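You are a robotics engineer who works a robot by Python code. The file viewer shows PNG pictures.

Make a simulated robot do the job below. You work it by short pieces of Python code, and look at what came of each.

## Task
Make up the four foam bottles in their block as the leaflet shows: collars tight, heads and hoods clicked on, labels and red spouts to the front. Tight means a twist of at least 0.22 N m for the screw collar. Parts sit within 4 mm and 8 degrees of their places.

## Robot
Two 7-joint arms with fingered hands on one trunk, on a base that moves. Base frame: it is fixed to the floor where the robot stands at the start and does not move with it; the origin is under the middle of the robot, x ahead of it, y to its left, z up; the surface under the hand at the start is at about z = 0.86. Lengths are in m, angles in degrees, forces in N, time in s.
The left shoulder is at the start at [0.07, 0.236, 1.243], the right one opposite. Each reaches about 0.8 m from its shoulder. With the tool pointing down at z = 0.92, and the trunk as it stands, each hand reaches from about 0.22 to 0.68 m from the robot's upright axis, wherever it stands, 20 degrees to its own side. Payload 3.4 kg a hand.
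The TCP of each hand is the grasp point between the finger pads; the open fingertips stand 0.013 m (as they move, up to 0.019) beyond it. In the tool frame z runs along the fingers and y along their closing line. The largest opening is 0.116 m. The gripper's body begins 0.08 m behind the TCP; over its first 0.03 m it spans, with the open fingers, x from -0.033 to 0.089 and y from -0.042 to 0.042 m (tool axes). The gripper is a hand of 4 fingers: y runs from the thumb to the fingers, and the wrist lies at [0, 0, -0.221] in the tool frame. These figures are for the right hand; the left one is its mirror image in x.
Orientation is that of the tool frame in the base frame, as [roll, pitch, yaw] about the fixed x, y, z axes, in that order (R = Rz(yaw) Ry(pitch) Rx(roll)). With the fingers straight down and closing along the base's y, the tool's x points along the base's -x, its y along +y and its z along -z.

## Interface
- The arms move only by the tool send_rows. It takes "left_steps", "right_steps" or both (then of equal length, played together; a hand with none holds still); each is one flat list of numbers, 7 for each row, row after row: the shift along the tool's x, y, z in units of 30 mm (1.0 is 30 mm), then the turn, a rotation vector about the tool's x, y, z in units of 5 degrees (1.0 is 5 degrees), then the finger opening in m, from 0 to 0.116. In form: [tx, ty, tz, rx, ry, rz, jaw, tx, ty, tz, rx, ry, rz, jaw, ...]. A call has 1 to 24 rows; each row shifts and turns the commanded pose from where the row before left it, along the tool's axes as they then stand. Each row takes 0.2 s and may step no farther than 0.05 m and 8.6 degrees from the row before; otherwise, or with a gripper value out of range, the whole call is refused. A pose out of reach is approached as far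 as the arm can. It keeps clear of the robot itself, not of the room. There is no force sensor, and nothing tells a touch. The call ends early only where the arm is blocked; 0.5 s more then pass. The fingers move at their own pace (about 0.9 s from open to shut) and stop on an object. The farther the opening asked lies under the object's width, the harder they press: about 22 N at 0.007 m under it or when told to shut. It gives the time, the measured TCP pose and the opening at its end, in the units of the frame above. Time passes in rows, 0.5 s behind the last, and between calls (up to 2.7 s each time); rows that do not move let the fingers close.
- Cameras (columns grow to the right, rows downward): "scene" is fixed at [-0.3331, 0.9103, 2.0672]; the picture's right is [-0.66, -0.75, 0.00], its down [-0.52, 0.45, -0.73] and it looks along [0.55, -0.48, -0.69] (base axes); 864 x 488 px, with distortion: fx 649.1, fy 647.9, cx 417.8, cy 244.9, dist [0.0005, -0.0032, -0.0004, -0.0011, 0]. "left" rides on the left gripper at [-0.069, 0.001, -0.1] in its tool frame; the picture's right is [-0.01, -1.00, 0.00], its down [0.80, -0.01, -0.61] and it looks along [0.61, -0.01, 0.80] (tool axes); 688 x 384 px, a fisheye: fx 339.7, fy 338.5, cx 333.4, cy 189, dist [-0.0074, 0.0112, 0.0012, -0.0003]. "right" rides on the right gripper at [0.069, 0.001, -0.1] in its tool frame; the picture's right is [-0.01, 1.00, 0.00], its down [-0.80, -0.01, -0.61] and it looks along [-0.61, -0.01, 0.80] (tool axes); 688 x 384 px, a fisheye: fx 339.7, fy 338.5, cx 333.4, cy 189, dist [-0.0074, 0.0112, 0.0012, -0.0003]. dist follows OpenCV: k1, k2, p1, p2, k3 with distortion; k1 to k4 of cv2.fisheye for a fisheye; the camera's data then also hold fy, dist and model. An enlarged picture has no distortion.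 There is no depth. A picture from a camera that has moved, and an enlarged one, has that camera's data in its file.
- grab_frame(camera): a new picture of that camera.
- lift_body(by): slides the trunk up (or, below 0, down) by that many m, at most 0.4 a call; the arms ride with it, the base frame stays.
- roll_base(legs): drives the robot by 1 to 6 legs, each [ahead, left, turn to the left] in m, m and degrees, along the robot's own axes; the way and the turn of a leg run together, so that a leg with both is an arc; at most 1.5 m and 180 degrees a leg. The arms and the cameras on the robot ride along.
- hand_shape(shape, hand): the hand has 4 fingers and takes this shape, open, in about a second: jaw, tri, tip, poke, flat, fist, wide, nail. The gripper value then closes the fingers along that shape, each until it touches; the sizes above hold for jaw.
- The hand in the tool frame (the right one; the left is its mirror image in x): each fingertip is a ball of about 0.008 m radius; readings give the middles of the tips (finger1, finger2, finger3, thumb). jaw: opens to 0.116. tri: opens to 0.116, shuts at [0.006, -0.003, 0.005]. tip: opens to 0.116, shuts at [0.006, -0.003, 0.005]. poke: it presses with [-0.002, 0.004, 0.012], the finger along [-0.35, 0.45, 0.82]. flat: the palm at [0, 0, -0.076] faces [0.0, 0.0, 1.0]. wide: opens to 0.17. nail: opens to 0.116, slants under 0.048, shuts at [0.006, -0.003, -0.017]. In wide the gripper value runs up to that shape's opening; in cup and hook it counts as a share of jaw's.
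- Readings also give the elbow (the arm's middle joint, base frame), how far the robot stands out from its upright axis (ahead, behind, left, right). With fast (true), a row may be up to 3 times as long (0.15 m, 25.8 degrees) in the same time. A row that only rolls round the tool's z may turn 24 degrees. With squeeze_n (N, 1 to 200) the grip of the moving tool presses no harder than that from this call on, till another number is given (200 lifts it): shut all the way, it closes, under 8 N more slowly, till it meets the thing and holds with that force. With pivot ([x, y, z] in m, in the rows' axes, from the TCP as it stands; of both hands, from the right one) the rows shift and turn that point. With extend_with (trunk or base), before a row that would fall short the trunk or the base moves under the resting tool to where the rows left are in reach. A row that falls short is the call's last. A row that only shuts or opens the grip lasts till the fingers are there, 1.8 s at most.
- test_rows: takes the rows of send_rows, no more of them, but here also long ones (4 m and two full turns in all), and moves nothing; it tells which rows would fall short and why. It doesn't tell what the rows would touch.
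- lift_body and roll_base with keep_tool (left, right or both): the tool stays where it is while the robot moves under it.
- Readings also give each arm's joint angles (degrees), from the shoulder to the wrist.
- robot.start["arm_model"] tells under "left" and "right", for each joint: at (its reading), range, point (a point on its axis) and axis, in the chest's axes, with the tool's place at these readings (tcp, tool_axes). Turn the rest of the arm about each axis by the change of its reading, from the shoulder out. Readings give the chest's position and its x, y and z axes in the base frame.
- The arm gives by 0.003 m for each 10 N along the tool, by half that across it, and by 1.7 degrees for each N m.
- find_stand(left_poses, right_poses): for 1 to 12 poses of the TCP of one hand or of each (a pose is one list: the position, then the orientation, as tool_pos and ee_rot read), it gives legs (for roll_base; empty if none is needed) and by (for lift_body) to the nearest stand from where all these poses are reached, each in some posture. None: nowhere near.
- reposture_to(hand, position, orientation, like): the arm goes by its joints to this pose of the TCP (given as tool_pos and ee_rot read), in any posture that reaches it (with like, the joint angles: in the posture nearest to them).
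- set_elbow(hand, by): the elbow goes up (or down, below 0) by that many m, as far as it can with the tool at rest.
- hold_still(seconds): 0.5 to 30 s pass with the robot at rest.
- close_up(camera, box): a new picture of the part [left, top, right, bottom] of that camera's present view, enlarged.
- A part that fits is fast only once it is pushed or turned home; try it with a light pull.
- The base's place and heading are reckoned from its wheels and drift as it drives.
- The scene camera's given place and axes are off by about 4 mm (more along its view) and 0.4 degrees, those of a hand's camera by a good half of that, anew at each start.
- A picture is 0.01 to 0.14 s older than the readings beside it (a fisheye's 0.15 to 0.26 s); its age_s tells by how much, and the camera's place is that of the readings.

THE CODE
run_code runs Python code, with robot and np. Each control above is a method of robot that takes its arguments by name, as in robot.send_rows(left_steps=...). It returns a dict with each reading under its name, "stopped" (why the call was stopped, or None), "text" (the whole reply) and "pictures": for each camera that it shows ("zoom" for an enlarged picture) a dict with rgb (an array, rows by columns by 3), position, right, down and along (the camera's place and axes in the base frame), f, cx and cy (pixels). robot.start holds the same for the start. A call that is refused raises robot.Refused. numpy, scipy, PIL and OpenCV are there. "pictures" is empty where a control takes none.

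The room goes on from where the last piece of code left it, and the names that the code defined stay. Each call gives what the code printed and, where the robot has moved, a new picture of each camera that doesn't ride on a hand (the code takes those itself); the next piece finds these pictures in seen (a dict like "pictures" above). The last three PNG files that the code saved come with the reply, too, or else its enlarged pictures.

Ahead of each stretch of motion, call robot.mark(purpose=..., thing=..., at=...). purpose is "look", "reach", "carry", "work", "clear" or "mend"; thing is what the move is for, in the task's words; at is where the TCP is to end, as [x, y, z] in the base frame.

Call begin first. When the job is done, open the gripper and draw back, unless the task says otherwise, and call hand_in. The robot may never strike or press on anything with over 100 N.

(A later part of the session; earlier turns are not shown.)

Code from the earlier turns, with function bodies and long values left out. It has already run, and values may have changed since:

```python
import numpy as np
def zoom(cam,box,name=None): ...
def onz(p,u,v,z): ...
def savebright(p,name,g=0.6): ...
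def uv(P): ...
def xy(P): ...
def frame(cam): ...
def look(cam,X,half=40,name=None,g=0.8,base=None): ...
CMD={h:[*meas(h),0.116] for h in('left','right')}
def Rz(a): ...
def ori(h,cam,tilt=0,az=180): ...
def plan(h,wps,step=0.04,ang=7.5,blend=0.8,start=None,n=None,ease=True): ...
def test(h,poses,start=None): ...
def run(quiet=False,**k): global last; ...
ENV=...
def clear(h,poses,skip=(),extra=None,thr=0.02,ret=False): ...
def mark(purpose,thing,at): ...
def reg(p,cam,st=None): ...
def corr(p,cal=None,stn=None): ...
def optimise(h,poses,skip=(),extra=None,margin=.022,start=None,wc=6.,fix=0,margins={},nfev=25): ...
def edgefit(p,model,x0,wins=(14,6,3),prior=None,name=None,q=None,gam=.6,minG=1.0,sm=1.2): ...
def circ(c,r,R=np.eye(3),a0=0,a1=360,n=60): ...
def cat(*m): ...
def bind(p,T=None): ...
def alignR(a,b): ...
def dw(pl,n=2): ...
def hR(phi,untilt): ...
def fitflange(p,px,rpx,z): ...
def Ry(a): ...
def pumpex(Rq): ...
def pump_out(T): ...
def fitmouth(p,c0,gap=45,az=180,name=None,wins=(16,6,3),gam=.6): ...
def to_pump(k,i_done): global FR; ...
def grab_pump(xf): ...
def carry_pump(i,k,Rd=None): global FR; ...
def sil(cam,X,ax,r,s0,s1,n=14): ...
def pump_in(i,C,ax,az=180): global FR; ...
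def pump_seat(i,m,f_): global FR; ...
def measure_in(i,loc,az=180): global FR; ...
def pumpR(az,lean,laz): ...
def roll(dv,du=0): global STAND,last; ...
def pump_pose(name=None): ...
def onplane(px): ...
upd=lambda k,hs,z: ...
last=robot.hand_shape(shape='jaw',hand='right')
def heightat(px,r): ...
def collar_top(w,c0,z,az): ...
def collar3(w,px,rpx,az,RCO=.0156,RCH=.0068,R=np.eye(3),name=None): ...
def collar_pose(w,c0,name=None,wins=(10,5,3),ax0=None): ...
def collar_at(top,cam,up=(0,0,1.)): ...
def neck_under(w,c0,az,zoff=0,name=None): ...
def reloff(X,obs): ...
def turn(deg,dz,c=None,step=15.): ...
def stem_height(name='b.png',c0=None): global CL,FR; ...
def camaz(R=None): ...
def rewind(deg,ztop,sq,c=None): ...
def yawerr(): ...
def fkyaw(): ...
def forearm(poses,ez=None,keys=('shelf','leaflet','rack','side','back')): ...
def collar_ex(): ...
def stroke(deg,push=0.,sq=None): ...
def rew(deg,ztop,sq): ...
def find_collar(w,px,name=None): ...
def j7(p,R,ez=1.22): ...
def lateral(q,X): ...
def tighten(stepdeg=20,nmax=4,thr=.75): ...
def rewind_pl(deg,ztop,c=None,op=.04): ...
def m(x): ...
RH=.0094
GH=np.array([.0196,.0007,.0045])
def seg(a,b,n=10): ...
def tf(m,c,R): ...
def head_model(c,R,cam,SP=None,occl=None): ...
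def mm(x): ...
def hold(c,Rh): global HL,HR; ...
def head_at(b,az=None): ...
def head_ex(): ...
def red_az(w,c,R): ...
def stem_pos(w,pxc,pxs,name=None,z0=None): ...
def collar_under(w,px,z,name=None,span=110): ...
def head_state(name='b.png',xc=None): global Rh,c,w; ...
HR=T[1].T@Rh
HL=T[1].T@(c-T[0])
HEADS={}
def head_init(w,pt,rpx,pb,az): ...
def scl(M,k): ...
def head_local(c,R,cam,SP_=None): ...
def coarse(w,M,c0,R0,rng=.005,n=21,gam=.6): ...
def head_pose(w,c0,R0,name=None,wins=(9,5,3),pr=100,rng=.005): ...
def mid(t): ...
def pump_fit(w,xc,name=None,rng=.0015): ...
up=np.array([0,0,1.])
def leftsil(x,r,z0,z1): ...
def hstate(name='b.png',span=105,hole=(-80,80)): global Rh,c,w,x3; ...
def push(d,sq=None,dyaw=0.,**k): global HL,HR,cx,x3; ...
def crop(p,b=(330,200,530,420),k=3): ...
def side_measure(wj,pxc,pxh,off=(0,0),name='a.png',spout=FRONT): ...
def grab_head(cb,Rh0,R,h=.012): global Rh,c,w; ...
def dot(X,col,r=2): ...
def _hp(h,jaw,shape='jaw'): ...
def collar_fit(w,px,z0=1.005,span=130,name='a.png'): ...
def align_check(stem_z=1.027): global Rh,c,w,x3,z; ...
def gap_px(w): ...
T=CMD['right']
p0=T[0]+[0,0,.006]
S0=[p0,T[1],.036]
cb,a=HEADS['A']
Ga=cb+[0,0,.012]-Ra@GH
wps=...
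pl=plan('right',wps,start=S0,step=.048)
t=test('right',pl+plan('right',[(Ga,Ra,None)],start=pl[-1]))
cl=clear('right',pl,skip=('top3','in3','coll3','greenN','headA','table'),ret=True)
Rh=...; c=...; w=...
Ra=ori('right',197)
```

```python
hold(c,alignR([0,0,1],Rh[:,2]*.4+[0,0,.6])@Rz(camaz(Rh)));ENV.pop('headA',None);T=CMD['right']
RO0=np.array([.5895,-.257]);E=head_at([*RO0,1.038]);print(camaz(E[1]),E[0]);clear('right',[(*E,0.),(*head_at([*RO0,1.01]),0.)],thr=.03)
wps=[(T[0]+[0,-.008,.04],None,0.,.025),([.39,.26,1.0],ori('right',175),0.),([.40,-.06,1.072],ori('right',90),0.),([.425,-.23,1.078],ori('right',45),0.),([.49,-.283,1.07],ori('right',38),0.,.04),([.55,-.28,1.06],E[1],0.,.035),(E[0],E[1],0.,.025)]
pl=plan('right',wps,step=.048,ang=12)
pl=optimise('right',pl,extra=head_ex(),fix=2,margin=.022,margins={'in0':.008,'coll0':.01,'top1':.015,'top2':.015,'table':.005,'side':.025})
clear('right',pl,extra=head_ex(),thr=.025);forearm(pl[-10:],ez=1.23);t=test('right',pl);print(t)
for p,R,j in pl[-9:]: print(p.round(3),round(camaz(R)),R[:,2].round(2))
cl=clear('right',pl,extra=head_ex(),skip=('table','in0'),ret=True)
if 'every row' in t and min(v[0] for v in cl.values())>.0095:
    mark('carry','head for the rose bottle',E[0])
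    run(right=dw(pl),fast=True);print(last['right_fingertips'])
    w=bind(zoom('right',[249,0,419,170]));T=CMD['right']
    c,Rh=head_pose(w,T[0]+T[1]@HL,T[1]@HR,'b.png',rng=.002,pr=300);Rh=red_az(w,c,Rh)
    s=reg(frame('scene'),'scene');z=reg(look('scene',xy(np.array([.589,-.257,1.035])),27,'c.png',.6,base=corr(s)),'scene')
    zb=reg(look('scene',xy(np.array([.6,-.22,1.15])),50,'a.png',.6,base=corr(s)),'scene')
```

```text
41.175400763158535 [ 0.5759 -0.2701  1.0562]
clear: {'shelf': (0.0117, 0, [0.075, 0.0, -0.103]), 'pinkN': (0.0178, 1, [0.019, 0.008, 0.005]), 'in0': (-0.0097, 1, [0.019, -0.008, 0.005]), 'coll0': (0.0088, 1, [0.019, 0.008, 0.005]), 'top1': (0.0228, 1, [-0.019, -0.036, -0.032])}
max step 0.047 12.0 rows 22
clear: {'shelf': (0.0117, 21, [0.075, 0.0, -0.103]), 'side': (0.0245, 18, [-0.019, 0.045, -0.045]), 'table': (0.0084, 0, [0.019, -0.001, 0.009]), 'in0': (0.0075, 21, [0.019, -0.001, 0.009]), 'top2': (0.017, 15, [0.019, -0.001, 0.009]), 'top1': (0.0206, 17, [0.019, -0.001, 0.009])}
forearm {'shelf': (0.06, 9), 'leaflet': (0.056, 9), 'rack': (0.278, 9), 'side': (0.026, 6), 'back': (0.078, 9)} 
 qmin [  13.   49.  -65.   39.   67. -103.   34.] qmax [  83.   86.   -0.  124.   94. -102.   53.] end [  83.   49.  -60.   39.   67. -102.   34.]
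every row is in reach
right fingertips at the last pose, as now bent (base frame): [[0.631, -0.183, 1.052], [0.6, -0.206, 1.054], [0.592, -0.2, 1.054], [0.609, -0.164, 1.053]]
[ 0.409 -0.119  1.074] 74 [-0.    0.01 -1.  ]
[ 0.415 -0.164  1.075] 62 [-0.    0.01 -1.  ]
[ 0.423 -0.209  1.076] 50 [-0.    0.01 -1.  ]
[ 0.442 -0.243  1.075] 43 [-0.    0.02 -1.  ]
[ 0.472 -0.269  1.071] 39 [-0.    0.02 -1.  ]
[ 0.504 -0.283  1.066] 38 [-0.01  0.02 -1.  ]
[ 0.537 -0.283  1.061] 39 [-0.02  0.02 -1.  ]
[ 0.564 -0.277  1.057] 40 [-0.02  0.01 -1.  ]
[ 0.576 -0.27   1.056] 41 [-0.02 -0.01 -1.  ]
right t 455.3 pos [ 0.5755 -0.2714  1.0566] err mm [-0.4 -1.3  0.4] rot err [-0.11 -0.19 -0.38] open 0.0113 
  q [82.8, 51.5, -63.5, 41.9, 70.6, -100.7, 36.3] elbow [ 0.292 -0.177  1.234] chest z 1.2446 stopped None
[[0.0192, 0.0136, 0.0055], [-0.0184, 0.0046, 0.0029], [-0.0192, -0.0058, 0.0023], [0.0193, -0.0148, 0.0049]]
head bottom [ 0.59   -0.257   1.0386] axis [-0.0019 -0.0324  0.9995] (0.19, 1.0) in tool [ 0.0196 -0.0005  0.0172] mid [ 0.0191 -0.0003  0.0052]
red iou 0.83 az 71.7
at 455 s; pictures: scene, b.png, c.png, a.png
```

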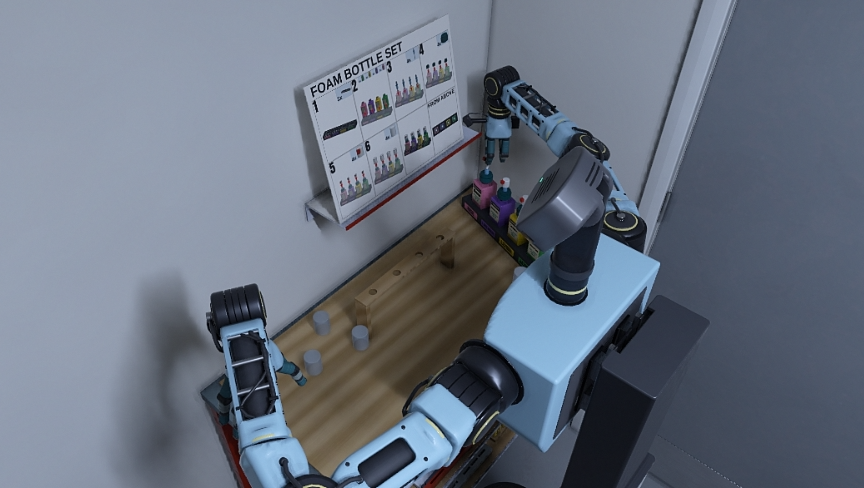

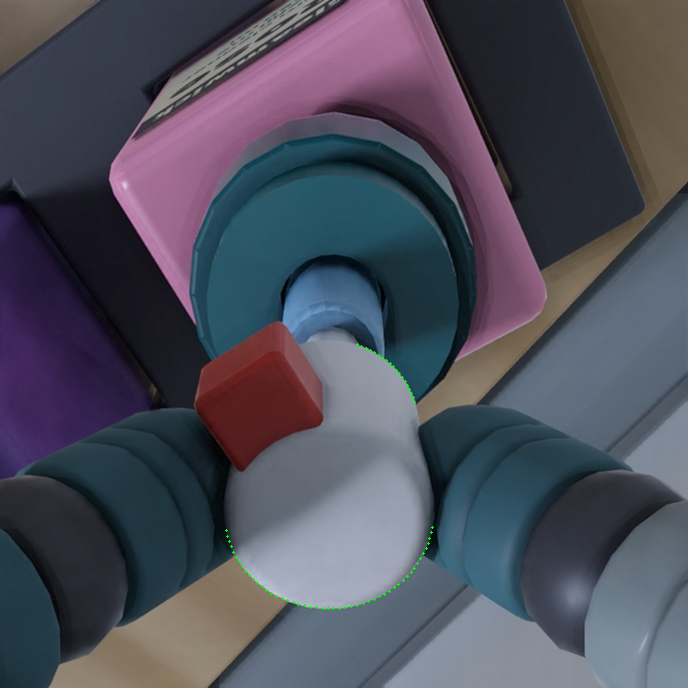

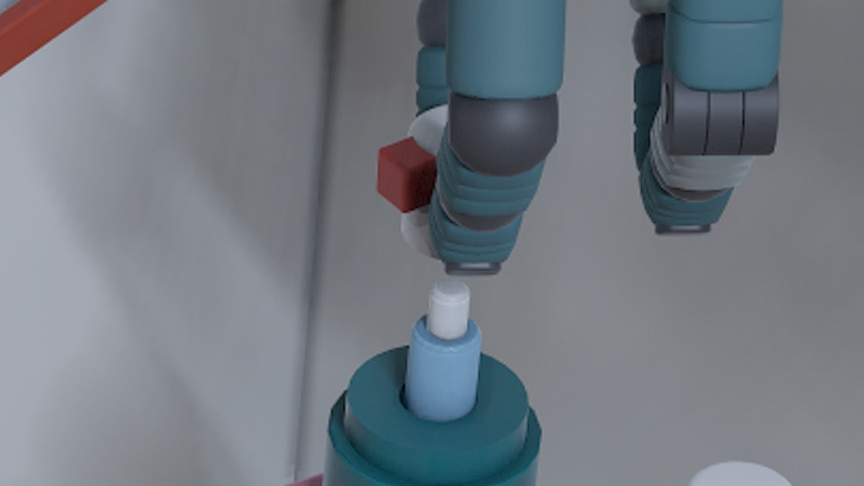

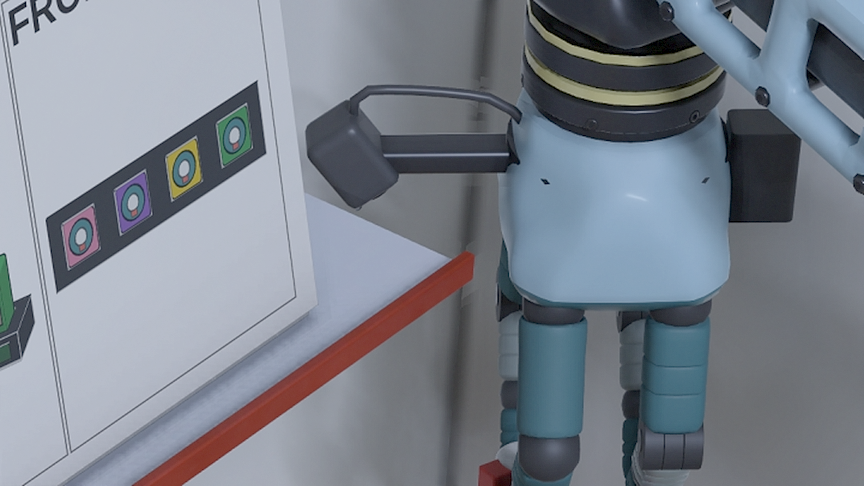

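```python
x3=collar_fit(w,(334,302),span=100);pp=pump_fit(w,x3,'b.png');poff=pp-x3[:2]
qs=corr(z);ls=lateral(qs,c);lh=lateral(corr(w),c);cs=uv(qs['position'])
hb,q1=edgefit(z,lambda x:circ([x[0],x[1],c[2]+.002],RH,a0=15,a1=85,n=30),uv(onz(qs,460,226,c[2]+.002))[:2],wins=(8,4,3),name='c.png',gam=.8)
s0=uv(onz(qs,450,290,1.027))[:2]
t,q2=edgefit(z,lambda t:cat(sil(cs,np.array([*(s0+t[0]*ls),1.]),up,.0034,.019,.025,8),sil(cs,np.array([*(s0+t[0]*ls),1.]),up,.0062,.008,.015,8)),[0.],wins=(6,3),gam=.8)
sl_=(s0+t[0]*ls-hb)@ls;print(hb,q1,s0,t,q2,'scene lateral',sl_*1000,'hand',(pp-c[:2])@ls*1000,(pp-c[:2])*1000)
d=np.linalg.solve(np.array([lh,ls]),[lh@(pp-c[:2]),.7*sl_+.3*(pp-c[:2])@ls]);print('offset',d*1000)
```

```text
collar [ 0.5909 -0.2564  1.0056] (0.41, 0.75)
pump [ 0.5902 -0.2571] (0.98, 0.48) off collar [-0.7 -0.8]
[ 0.5867 -0.257 ] (0.45, 0.87) [ 0.5867 -0.2576] [0.] (0.39, 0.94) scene lateral -0.24605783454957392 hand 0.15976483003720285 [ 0.2753 -0.1274]
offset [ 0.0518 -0.3045]
at 455 s; pictures: a.png, b.png, c.png
```

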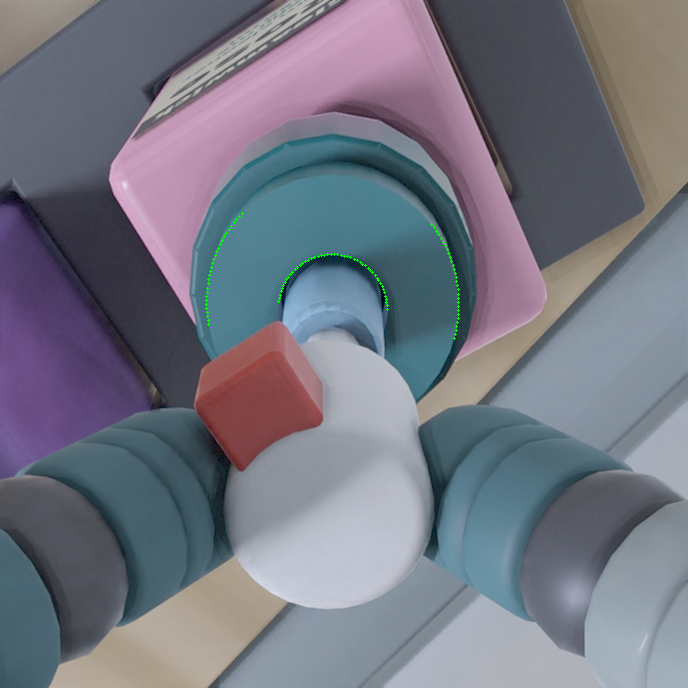

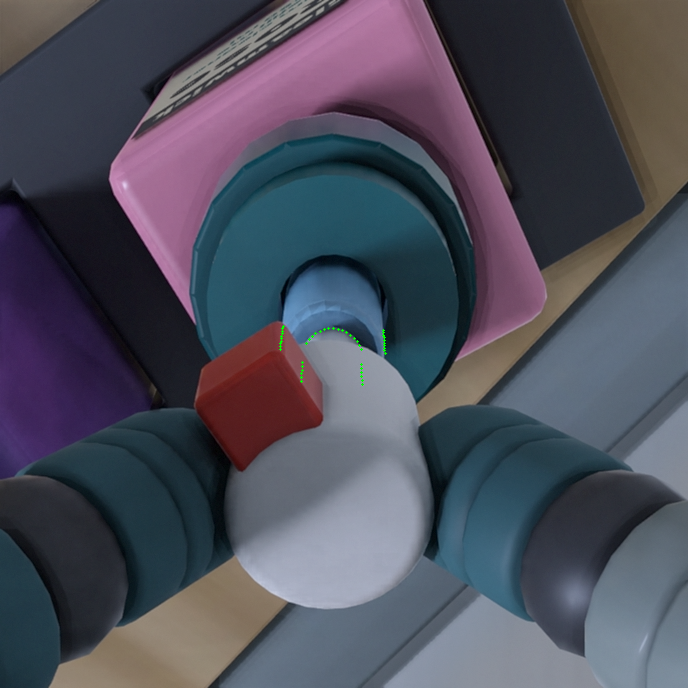

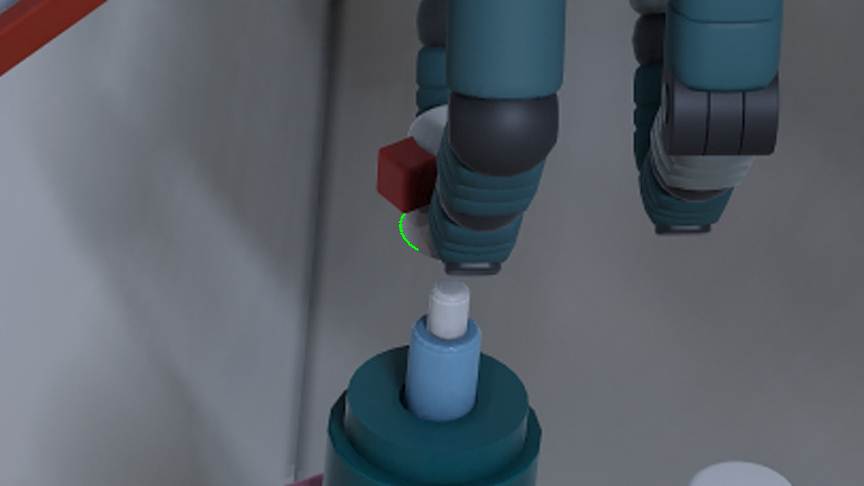

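```python
hold(c,alignR([0,0,1],Rh[:,2]*.5+[0,0,.5])@Rz(camaz(Rh)));tg=c[:2]+d
Es=[head_at([*tg,c[2]-k]) for k in (.003,.007,.010,.013)]
run(right=dw([(*e,0.) for e in Es],2))
hstate(hole=(-80,40),span=95)
s=reg(frame('scene'),'scene');z=reg(look('scene',xy(np.array([.589,-.257,1.03])),27,'c.png',.6,base=corr(s)),'scene')
```

```text
right t 456.5 pos [ 0.5764 -0.2718  1.0429] err mm [ 0.6 -1.8 -0.5] rot err [ 0.12 -0.06  0.12] open 0.0113 
  q [81.1, 51.6, -63.6, 42.6, 70.3, -99.3, 36.8] elbow [ 0.289 -0.176  1.227] chest z 1.2446 stopped None
head bottom [ 0.59   -0.2573  1.0256] axis [-0.0001 -0.0138  0.9999] (0.18, 0.97) in tool [ 0.0196 -0.0005  0.0172] mid [ 0.0191 -0.0003  0.0052]
red iou 0.84 az 71.7
collar [ 0.5907 -0.2569  1.0047] (0.49, 0.74) head over collar 20.9 mm offset [-0.7 -0.4] [[0.0192, 0.0136, 0.0055], [-0.0184, 0.0046, 0.0029], [-0.0192, -0.0058, 0.0023], [0.0193, -0.0148, 0.0049]]
at 457 s; pictures: scene, b.png, a.png, c.png
```

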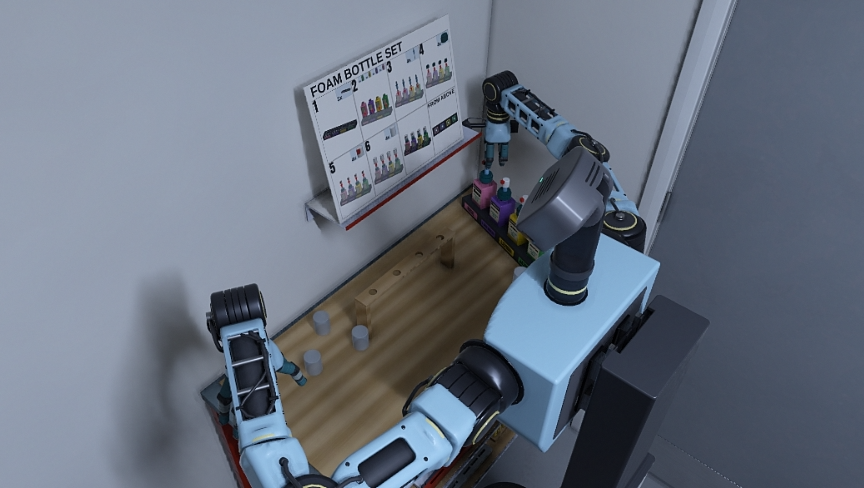

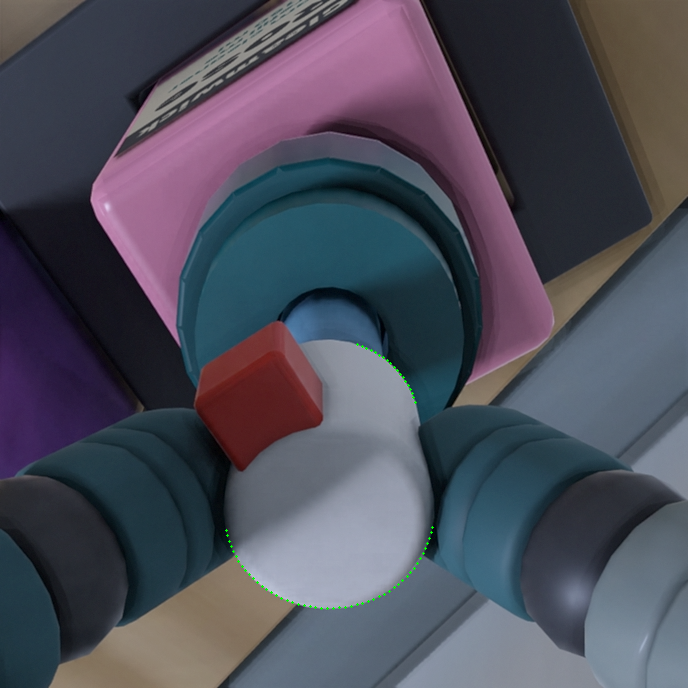

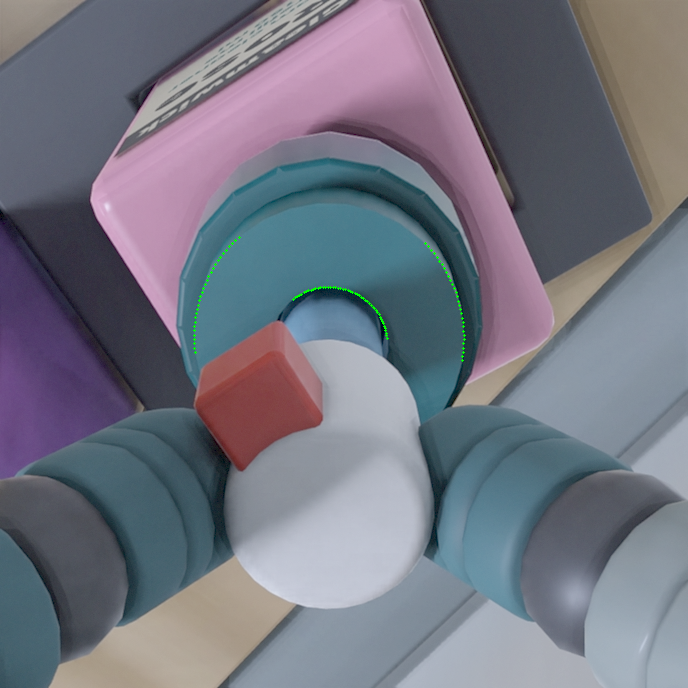

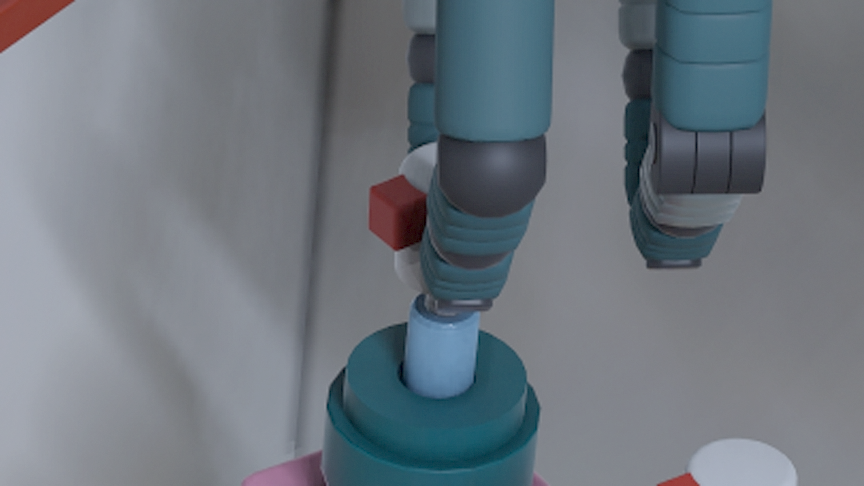

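```python
import inspect
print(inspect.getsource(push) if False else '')
mark('work','head on rose bottle',[0.5905,-0.257,1.028])
push(.008,22,hole=(-80,40),span=95)
```

```text
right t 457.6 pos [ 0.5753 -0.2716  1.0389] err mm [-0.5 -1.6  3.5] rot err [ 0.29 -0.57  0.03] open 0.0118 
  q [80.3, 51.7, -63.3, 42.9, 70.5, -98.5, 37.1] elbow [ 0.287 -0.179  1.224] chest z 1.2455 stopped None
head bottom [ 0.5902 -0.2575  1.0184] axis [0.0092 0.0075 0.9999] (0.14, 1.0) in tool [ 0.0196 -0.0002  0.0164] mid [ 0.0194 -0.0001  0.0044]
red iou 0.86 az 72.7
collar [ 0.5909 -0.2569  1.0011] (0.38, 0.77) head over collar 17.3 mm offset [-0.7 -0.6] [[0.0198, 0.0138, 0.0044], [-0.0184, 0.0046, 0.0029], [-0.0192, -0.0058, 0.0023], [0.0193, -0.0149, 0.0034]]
at 458 s; pictures: scene, b.png, a.png
```

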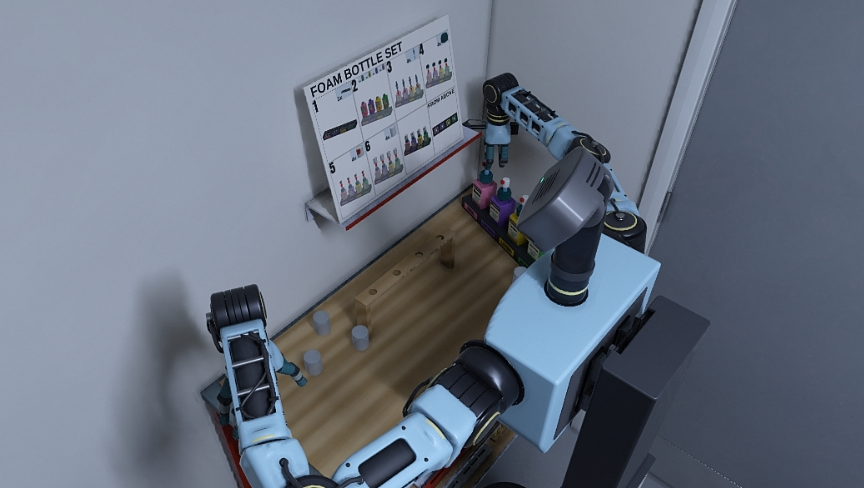

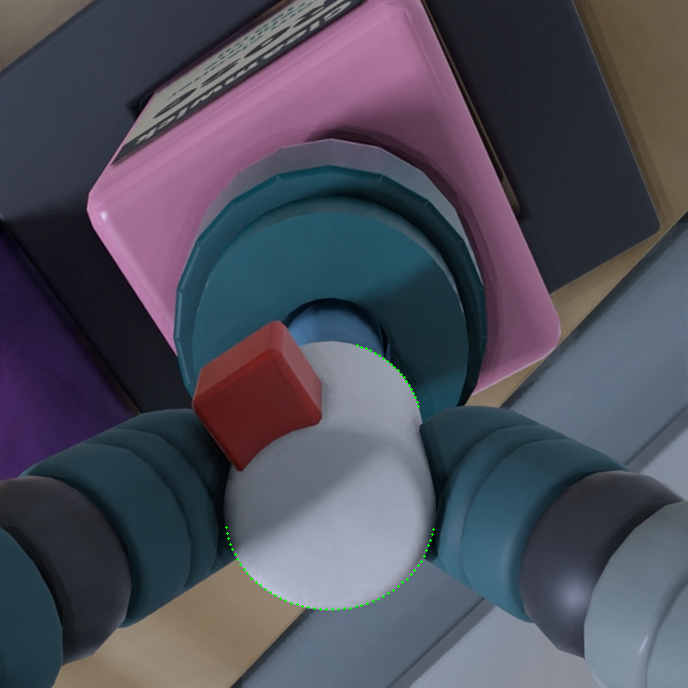

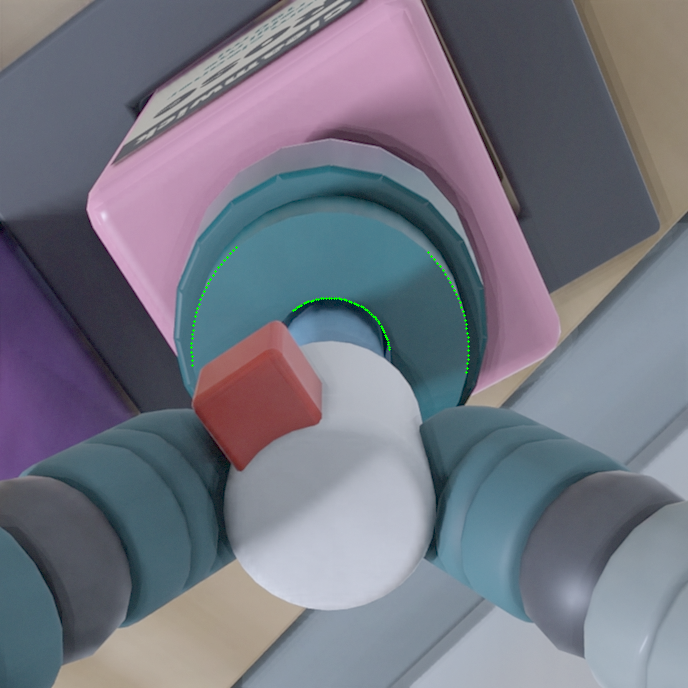

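```python
push(.0085,hole=(-80,40),span=95)
```

```text
right t 458.7 pos [ 0.5743 -0.2704  1.0334] err mm [-1.5 -0.4  6.5] rot err [ 0.28 -0.71 -0.07] open 0.012 
  q [79.3, 52.0, -63.0, 43.3, 70.8, -97.7, 37.2] elbow [ 0.287 -0.178  1.224] chest z 1.2454 stopped None
head bottom [ 0.5906 -0.2573  1.0103] axis [-0.0148 -0.0225  0.9996] (0.17, 0.99) in tool [ 0.02   -0.0001  0.016 ] mid [0.0194 0.0001 0.004 ]
red iou 0.87 az 72.2
collar [ 0.5913 -0.2567  0.9983] (0.48, 0.72) head over collar 12.0 mm offset [-0.7 -0.6] [[0.0198, 0.0138, 0.0044], [-0.0184, 0.0046, 0.0029], [-0.0192, -0.0058, 0.0023], [0.0193, -0.0149, 0.0034]]
at 459 s; pictures: scene, b.png, a.png
```

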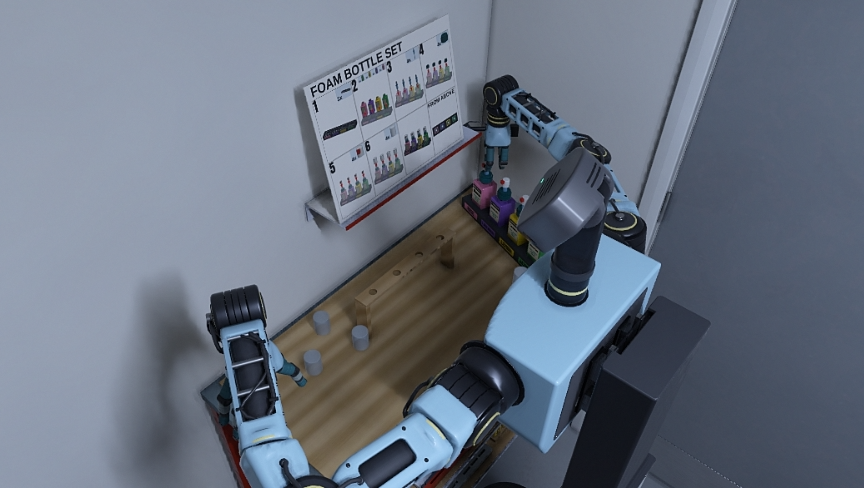

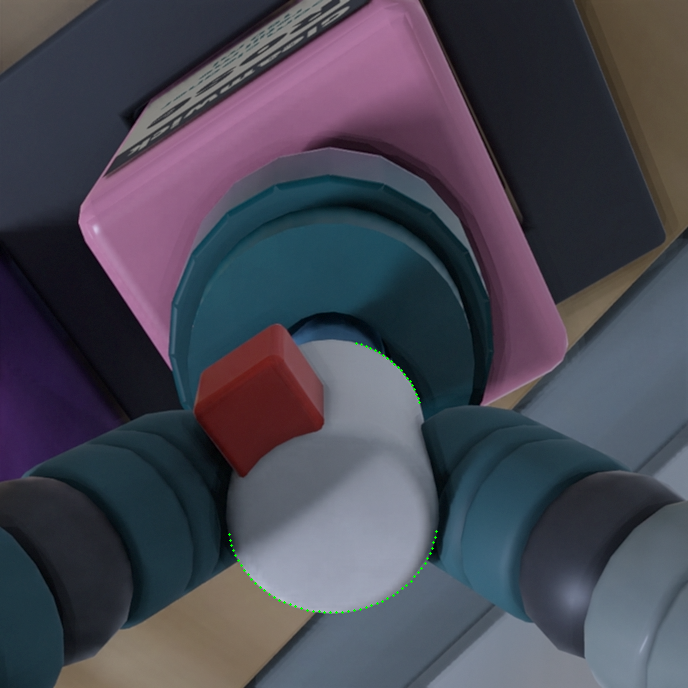

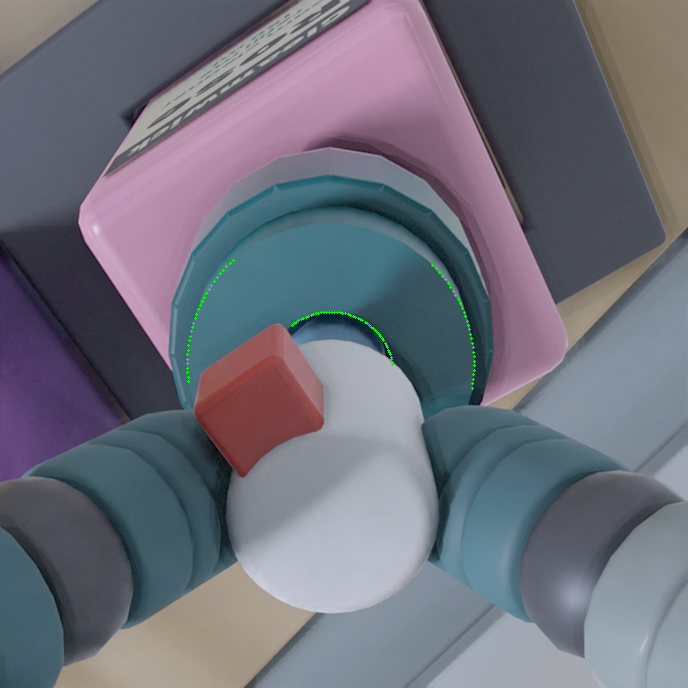

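```python
push(-.0125,hole=(-80,40),span=95)
```

```text
right t 460.3 pos [ 0.5772 -0.2715  1.0401] err mm [ 1.4 -1.5  0.7] rot err [ 0.26 -0.07  0.02] open 0.0107 
  q [80.4, 51.6, -63.0, 43.0, 70.1, -99.1, 37.1] elbow [ 0.29  -0.176  1.228] chest z 1.2441 stopped None
head bottom [ 0.5903 -0.2568  1.0213] axis [-0.0227 -0.0091  0.9997] (0.17, 0.97) in tool [ 0.0201 -0.0008  0.0174] mid [ 0.0195 -0.0008  0.0055]
red iou 0.9 az 72.2
collar [ 0.591  -0.2564  1.009 ] (0.37, 0.71) head over collar 12.3 mm offset [-0.7 -0.4] [[0.0191, 0.0134, 0.0056], [-0.0184, 0.0046, 0.0029], [-0.0197, -0.0052, 0.0029], [0.0192, -0.0158, 0.0037]]
at 460 s; pictures: scene, b.png, a.png
```

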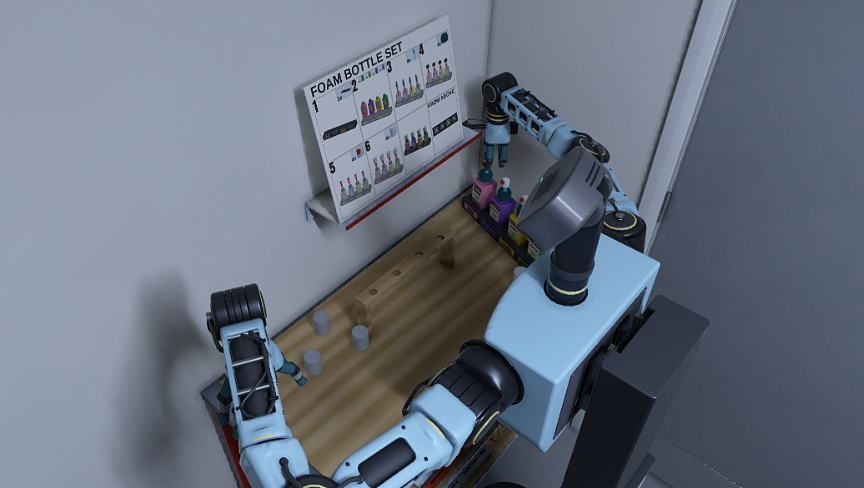

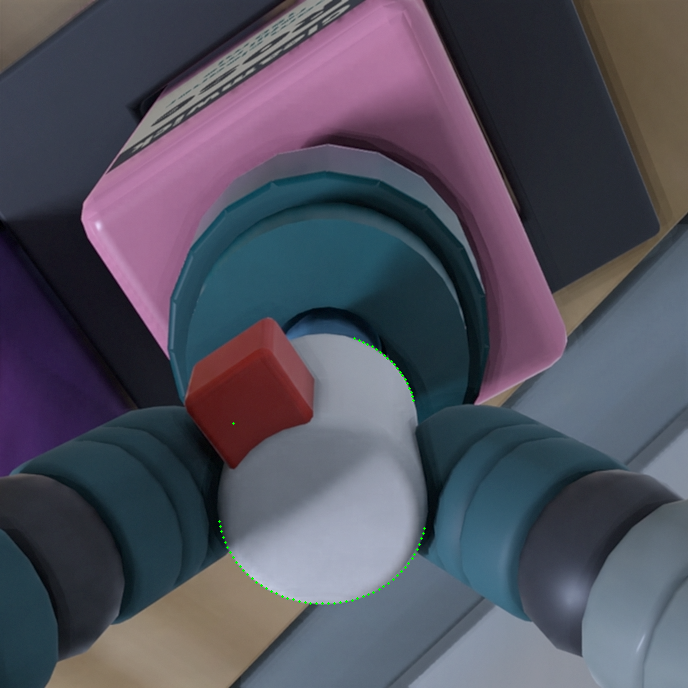

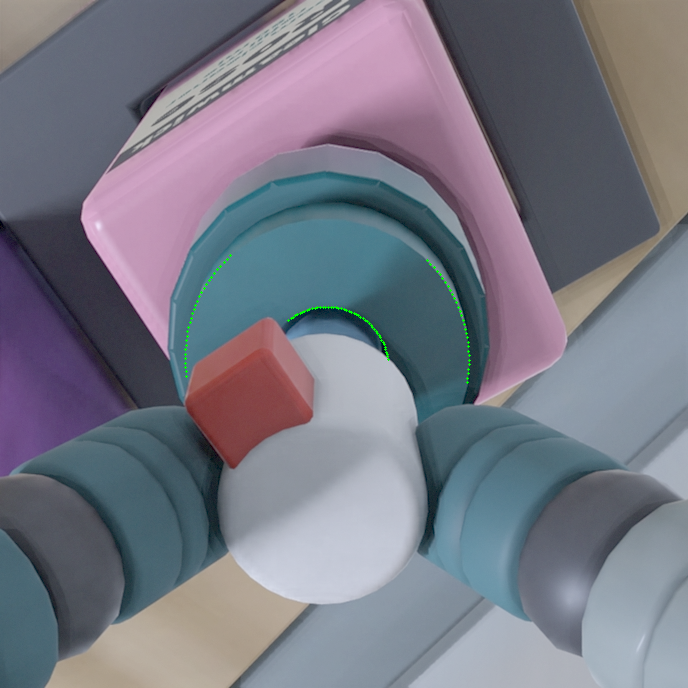

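```python
import inspect
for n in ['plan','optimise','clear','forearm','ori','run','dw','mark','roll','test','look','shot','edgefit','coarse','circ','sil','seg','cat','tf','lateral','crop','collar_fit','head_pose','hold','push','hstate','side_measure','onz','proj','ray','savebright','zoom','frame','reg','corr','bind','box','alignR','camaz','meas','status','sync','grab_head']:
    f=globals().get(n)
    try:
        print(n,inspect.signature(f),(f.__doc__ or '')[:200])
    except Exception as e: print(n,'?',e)
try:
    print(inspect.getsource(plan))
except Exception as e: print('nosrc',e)
for k,v in ENV.items(): print(k,[np.round(np.array(a),3).tolist() if not np.isscalar(a) else a for a in v] if isinstance(v,(list,tuple)) else v)
print(CMD['right'][0],camaz(CMD['right'][1]) if True else '',CMD['right'][2])
print(CMD['left'])
```

```text
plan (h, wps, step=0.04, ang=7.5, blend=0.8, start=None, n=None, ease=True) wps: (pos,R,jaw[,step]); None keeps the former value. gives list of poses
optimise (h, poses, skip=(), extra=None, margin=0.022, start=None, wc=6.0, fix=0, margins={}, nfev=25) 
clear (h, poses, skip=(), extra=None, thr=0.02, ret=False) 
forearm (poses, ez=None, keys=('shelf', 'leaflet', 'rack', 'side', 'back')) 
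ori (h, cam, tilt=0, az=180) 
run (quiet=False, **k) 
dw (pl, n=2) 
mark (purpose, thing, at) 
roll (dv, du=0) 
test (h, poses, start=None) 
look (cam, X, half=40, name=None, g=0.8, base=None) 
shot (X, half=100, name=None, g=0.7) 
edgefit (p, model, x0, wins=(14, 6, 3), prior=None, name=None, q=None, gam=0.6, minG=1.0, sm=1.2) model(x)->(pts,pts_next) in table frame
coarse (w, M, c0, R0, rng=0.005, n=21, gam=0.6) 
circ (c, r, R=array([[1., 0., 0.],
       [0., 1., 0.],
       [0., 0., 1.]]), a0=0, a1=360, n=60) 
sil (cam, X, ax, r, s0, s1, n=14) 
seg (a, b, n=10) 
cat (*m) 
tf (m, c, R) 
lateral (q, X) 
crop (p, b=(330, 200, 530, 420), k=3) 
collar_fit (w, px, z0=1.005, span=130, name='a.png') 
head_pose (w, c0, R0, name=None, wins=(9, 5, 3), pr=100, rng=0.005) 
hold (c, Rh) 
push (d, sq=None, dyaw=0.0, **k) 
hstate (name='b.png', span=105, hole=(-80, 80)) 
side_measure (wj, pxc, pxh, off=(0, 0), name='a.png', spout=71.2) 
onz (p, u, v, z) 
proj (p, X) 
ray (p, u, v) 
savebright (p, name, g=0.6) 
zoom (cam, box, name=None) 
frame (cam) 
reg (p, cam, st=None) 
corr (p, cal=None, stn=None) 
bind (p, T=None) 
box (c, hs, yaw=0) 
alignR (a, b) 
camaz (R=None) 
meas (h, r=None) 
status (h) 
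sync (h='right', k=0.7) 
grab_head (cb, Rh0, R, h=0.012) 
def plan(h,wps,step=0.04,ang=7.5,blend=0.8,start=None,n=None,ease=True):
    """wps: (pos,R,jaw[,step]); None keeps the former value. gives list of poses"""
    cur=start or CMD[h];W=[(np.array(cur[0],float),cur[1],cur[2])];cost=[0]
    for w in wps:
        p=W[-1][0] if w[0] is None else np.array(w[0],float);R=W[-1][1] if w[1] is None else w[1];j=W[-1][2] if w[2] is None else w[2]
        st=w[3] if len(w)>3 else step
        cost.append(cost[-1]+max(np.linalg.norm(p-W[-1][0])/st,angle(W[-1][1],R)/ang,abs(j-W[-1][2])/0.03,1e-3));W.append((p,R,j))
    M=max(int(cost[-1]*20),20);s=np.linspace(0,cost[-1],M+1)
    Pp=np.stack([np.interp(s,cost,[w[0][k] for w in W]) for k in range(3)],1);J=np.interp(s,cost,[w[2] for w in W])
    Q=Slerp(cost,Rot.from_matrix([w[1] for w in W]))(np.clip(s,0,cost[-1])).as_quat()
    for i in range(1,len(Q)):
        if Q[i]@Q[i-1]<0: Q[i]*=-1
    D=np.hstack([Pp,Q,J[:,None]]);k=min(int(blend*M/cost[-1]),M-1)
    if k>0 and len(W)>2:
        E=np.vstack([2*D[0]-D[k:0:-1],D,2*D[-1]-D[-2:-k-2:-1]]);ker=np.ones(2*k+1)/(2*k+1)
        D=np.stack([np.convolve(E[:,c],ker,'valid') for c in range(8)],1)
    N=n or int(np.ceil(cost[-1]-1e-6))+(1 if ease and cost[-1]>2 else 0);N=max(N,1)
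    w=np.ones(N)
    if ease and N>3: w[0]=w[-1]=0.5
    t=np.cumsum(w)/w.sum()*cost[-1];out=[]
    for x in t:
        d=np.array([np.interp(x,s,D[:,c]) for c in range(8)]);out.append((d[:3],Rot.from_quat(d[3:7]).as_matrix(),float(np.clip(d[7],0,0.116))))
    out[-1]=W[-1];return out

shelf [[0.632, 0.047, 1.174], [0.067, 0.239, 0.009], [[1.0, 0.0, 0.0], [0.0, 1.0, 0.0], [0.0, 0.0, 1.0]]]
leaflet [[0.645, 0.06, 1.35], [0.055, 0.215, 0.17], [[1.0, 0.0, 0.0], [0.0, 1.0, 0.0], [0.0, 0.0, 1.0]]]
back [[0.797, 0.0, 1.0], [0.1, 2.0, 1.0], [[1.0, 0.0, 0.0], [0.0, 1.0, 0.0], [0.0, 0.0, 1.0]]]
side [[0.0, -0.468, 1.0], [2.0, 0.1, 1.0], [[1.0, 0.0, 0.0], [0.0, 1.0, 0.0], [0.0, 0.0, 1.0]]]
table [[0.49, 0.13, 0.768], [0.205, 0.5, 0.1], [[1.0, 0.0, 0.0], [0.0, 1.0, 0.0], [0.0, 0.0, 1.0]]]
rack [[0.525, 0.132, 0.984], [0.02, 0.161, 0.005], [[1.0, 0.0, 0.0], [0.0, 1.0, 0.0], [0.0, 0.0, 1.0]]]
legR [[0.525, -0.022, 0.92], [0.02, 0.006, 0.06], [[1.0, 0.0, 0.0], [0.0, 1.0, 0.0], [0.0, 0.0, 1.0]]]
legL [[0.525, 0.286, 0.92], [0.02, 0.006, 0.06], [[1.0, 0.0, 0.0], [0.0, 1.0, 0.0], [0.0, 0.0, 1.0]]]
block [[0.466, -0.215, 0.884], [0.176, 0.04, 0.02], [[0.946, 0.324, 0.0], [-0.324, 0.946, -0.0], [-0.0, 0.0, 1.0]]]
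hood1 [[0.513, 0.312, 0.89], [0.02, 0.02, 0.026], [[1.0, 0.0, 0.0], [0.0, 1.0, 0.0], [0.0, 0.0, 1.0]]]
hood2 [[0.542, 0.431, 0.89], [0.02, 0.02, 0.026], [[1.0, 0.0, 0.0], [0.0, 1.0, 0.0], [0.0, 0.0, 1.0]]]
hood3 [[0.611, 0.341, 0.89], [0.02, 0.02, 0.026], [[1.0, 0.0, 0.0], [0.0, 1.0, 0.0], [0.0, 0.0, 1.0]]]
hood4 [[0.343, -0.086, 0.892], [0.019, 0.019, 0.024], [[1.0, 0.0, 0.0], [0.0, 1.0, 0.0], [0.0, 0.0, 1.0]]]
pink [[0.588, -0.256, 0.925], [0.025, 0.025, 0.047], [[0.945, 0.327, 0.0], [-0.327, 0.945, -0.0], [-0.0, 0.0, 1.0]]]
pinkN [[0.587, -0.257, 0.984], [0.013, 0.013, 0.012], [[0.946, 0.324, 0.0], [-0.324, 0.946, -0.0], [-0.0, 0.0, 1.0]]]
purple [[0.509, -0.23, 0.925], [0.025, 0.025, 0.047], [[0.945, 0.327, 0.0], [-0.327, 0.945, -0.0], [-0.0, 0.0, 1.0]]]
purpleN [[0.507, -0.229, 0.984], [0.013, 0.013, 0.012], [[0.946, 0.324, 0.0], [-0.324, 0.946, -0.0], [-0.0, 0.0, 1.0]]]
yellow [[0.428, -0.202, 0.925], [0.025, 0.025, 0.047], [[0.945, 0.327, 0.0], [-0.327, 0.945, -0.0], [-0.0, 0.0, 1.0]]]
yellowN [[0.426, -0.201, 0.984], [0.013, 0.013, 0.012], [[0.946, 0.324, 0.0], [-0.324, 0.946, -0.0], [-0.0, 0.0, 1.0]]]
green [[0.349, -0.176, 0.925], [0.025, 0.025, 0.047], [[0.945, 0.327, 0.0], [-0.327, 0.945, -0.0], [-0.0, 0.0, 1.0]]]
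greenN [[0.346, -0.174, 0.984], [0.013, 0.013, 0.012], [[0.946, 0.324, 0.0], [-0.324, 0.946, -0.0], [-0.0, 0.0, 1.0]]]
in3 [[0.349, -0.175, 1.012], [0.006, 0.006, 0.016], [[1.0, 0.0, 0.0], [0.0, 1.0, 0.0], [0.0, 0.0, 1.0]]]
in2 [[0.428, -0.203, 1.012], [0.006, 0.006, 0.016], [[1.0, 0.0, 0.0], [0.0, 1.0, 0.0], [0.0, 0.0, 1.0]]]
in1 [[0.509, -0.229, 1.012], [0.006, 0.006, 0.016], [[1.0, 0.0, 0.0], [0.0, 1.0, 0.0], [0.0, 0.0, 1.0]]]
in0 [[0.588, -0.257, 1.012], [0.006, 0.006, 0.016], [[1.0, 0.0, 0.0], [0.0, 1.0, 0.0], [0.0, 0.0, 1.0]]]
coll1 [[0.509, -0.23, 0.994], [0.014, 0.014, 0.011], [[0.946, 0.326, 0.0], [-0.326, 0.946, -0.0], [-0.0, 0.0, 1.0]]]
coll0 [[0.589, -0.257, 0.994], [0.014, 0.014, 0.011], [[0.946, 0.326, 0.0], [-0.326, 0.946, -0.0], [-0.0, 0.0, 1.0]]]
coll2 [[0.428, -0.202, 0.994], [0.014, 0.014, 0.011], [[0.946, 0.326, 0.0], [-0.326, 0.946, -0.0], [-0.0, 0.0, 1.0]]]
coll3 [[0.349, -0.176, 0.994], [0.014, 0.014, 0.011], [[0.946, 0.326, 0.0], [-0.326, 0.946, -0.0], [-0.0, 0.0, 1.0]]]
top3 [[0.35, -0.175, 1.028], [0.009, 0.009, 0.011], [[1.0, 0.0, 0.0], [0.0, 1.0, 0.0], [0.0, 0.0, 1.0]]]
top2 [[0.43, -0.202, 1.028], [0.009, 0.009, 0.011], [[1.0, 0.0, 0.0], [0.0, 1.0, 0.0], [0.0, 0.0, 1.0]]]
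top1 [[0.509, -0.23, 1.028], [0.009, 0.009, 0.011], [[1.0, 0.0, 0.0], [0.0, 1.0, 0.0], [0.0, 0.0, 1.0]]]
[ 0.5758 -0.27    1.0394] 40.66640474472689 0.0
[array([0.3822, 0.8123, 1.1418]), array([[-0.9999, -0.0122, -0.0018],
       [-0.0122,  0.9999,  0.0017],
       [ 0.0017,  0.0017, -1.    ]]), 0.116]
at 460 s; pictures: none, as the robot has not moved
```

```python
z1=zoom('scene',[362,128,412,192],'l6.png')
z2=zoom('scene',[295,300,385,385],'hoods.png')
z3=zoom('scene',[398,112,440,165],'l7.png')
```

```text
at 460 s; pictures: l6.png, hoods.png, l7.png
```

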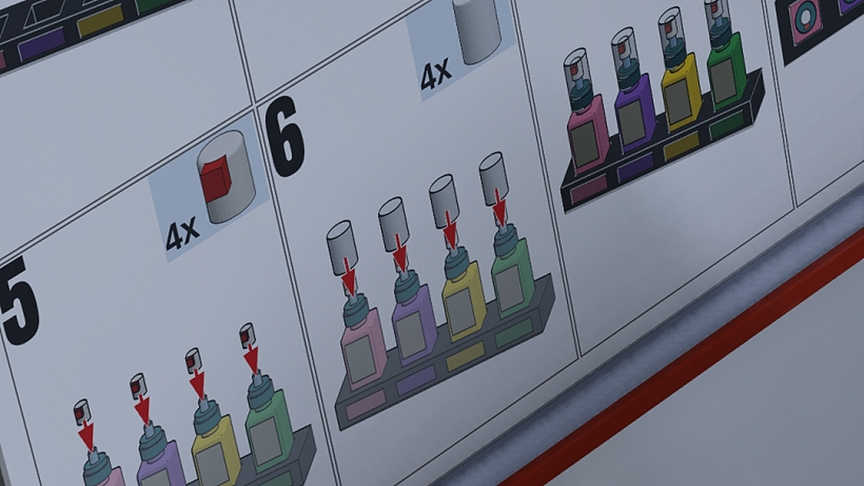

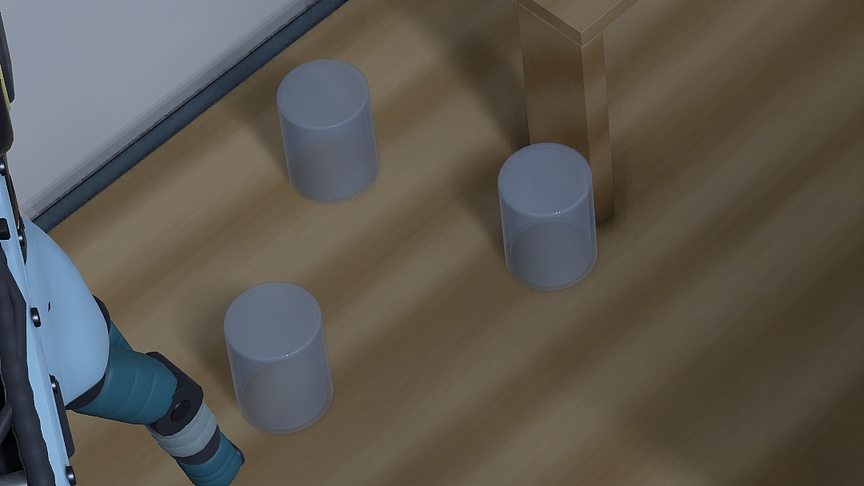

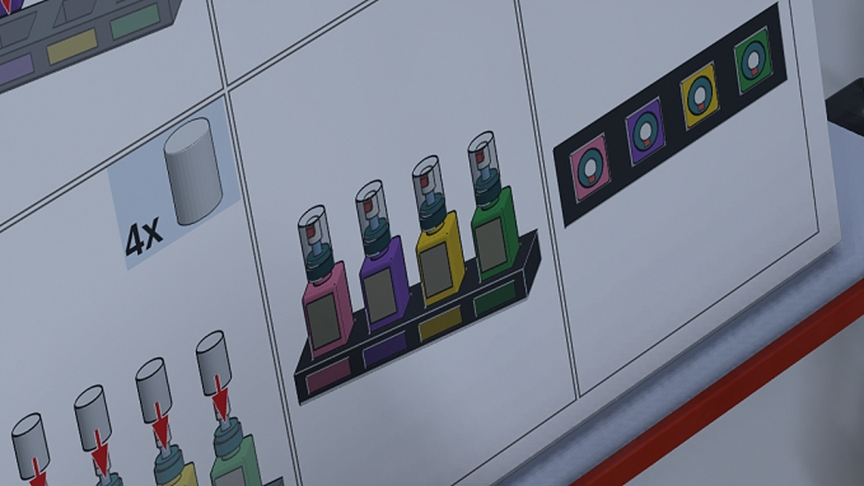

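```python
s=reg(frame('scene'),'scene')
def hood_model(c,r,h,cam,R=np.eye(3),top=(0,360),bot=(-85,85),sides=(.1,.9)):
    # c: centre of the bottom rim
    ax=R[:,2];d=R.T@(cam-c);az=np.degrees(np.arctan2(d[1],d[0]))
    parts=[]
    if top: parts.append(circ(c+h*ax,r,R,az+top[0],az+top[1],n=70))
    if bot: parts.append(circ(c,r,R,az+bot[0],az+bot[1],n=40))
    if sides: parts.append(sil(cam,c,ax,r,sides[0]*h,sides[1]*h))
    return cat(*parts)
HP={}
for k,(u_,v_) in {'hood1':(.512,.312),'hood2':(.542,.431),'hood3':(.611,.340)}.items():
    z=reg(look('scene',xy([u_,v_,.892]),40,None,.8,base=corr(s)),'scene');q=corr(z);cam=uv(q['position'])
    M=hood_model(np.zeros(3),.0185,.047,cam-np.array([u_,v_,.868]))
    c0=coarse(z,M,[u_,v_,.868],np.eye(3),.005,21)
    x,ql=edgefit(z,lambda x:hood_model(np.array([x[0],x[1],.868]),x[2],x[3],cam),[c0[0],c0[1],.0185,.047],wins=(12,6,4),name=k+'.png',minG=.5)
    print(k,x,ql);HP[k]=x
```

```text
hood1 [0.5137 0.3117 0.0187 0.047 ] (0.25, 0.89)
hood2 [0.5435 0.4296 0.0186 0.0469] (0.33, 0.93)
hood3 [0.6128 0.3391 0.0187 0.0471] (0.28, 0.93)
at 460 s; pictures: hood1.png, hood2.png, hood3.png
```

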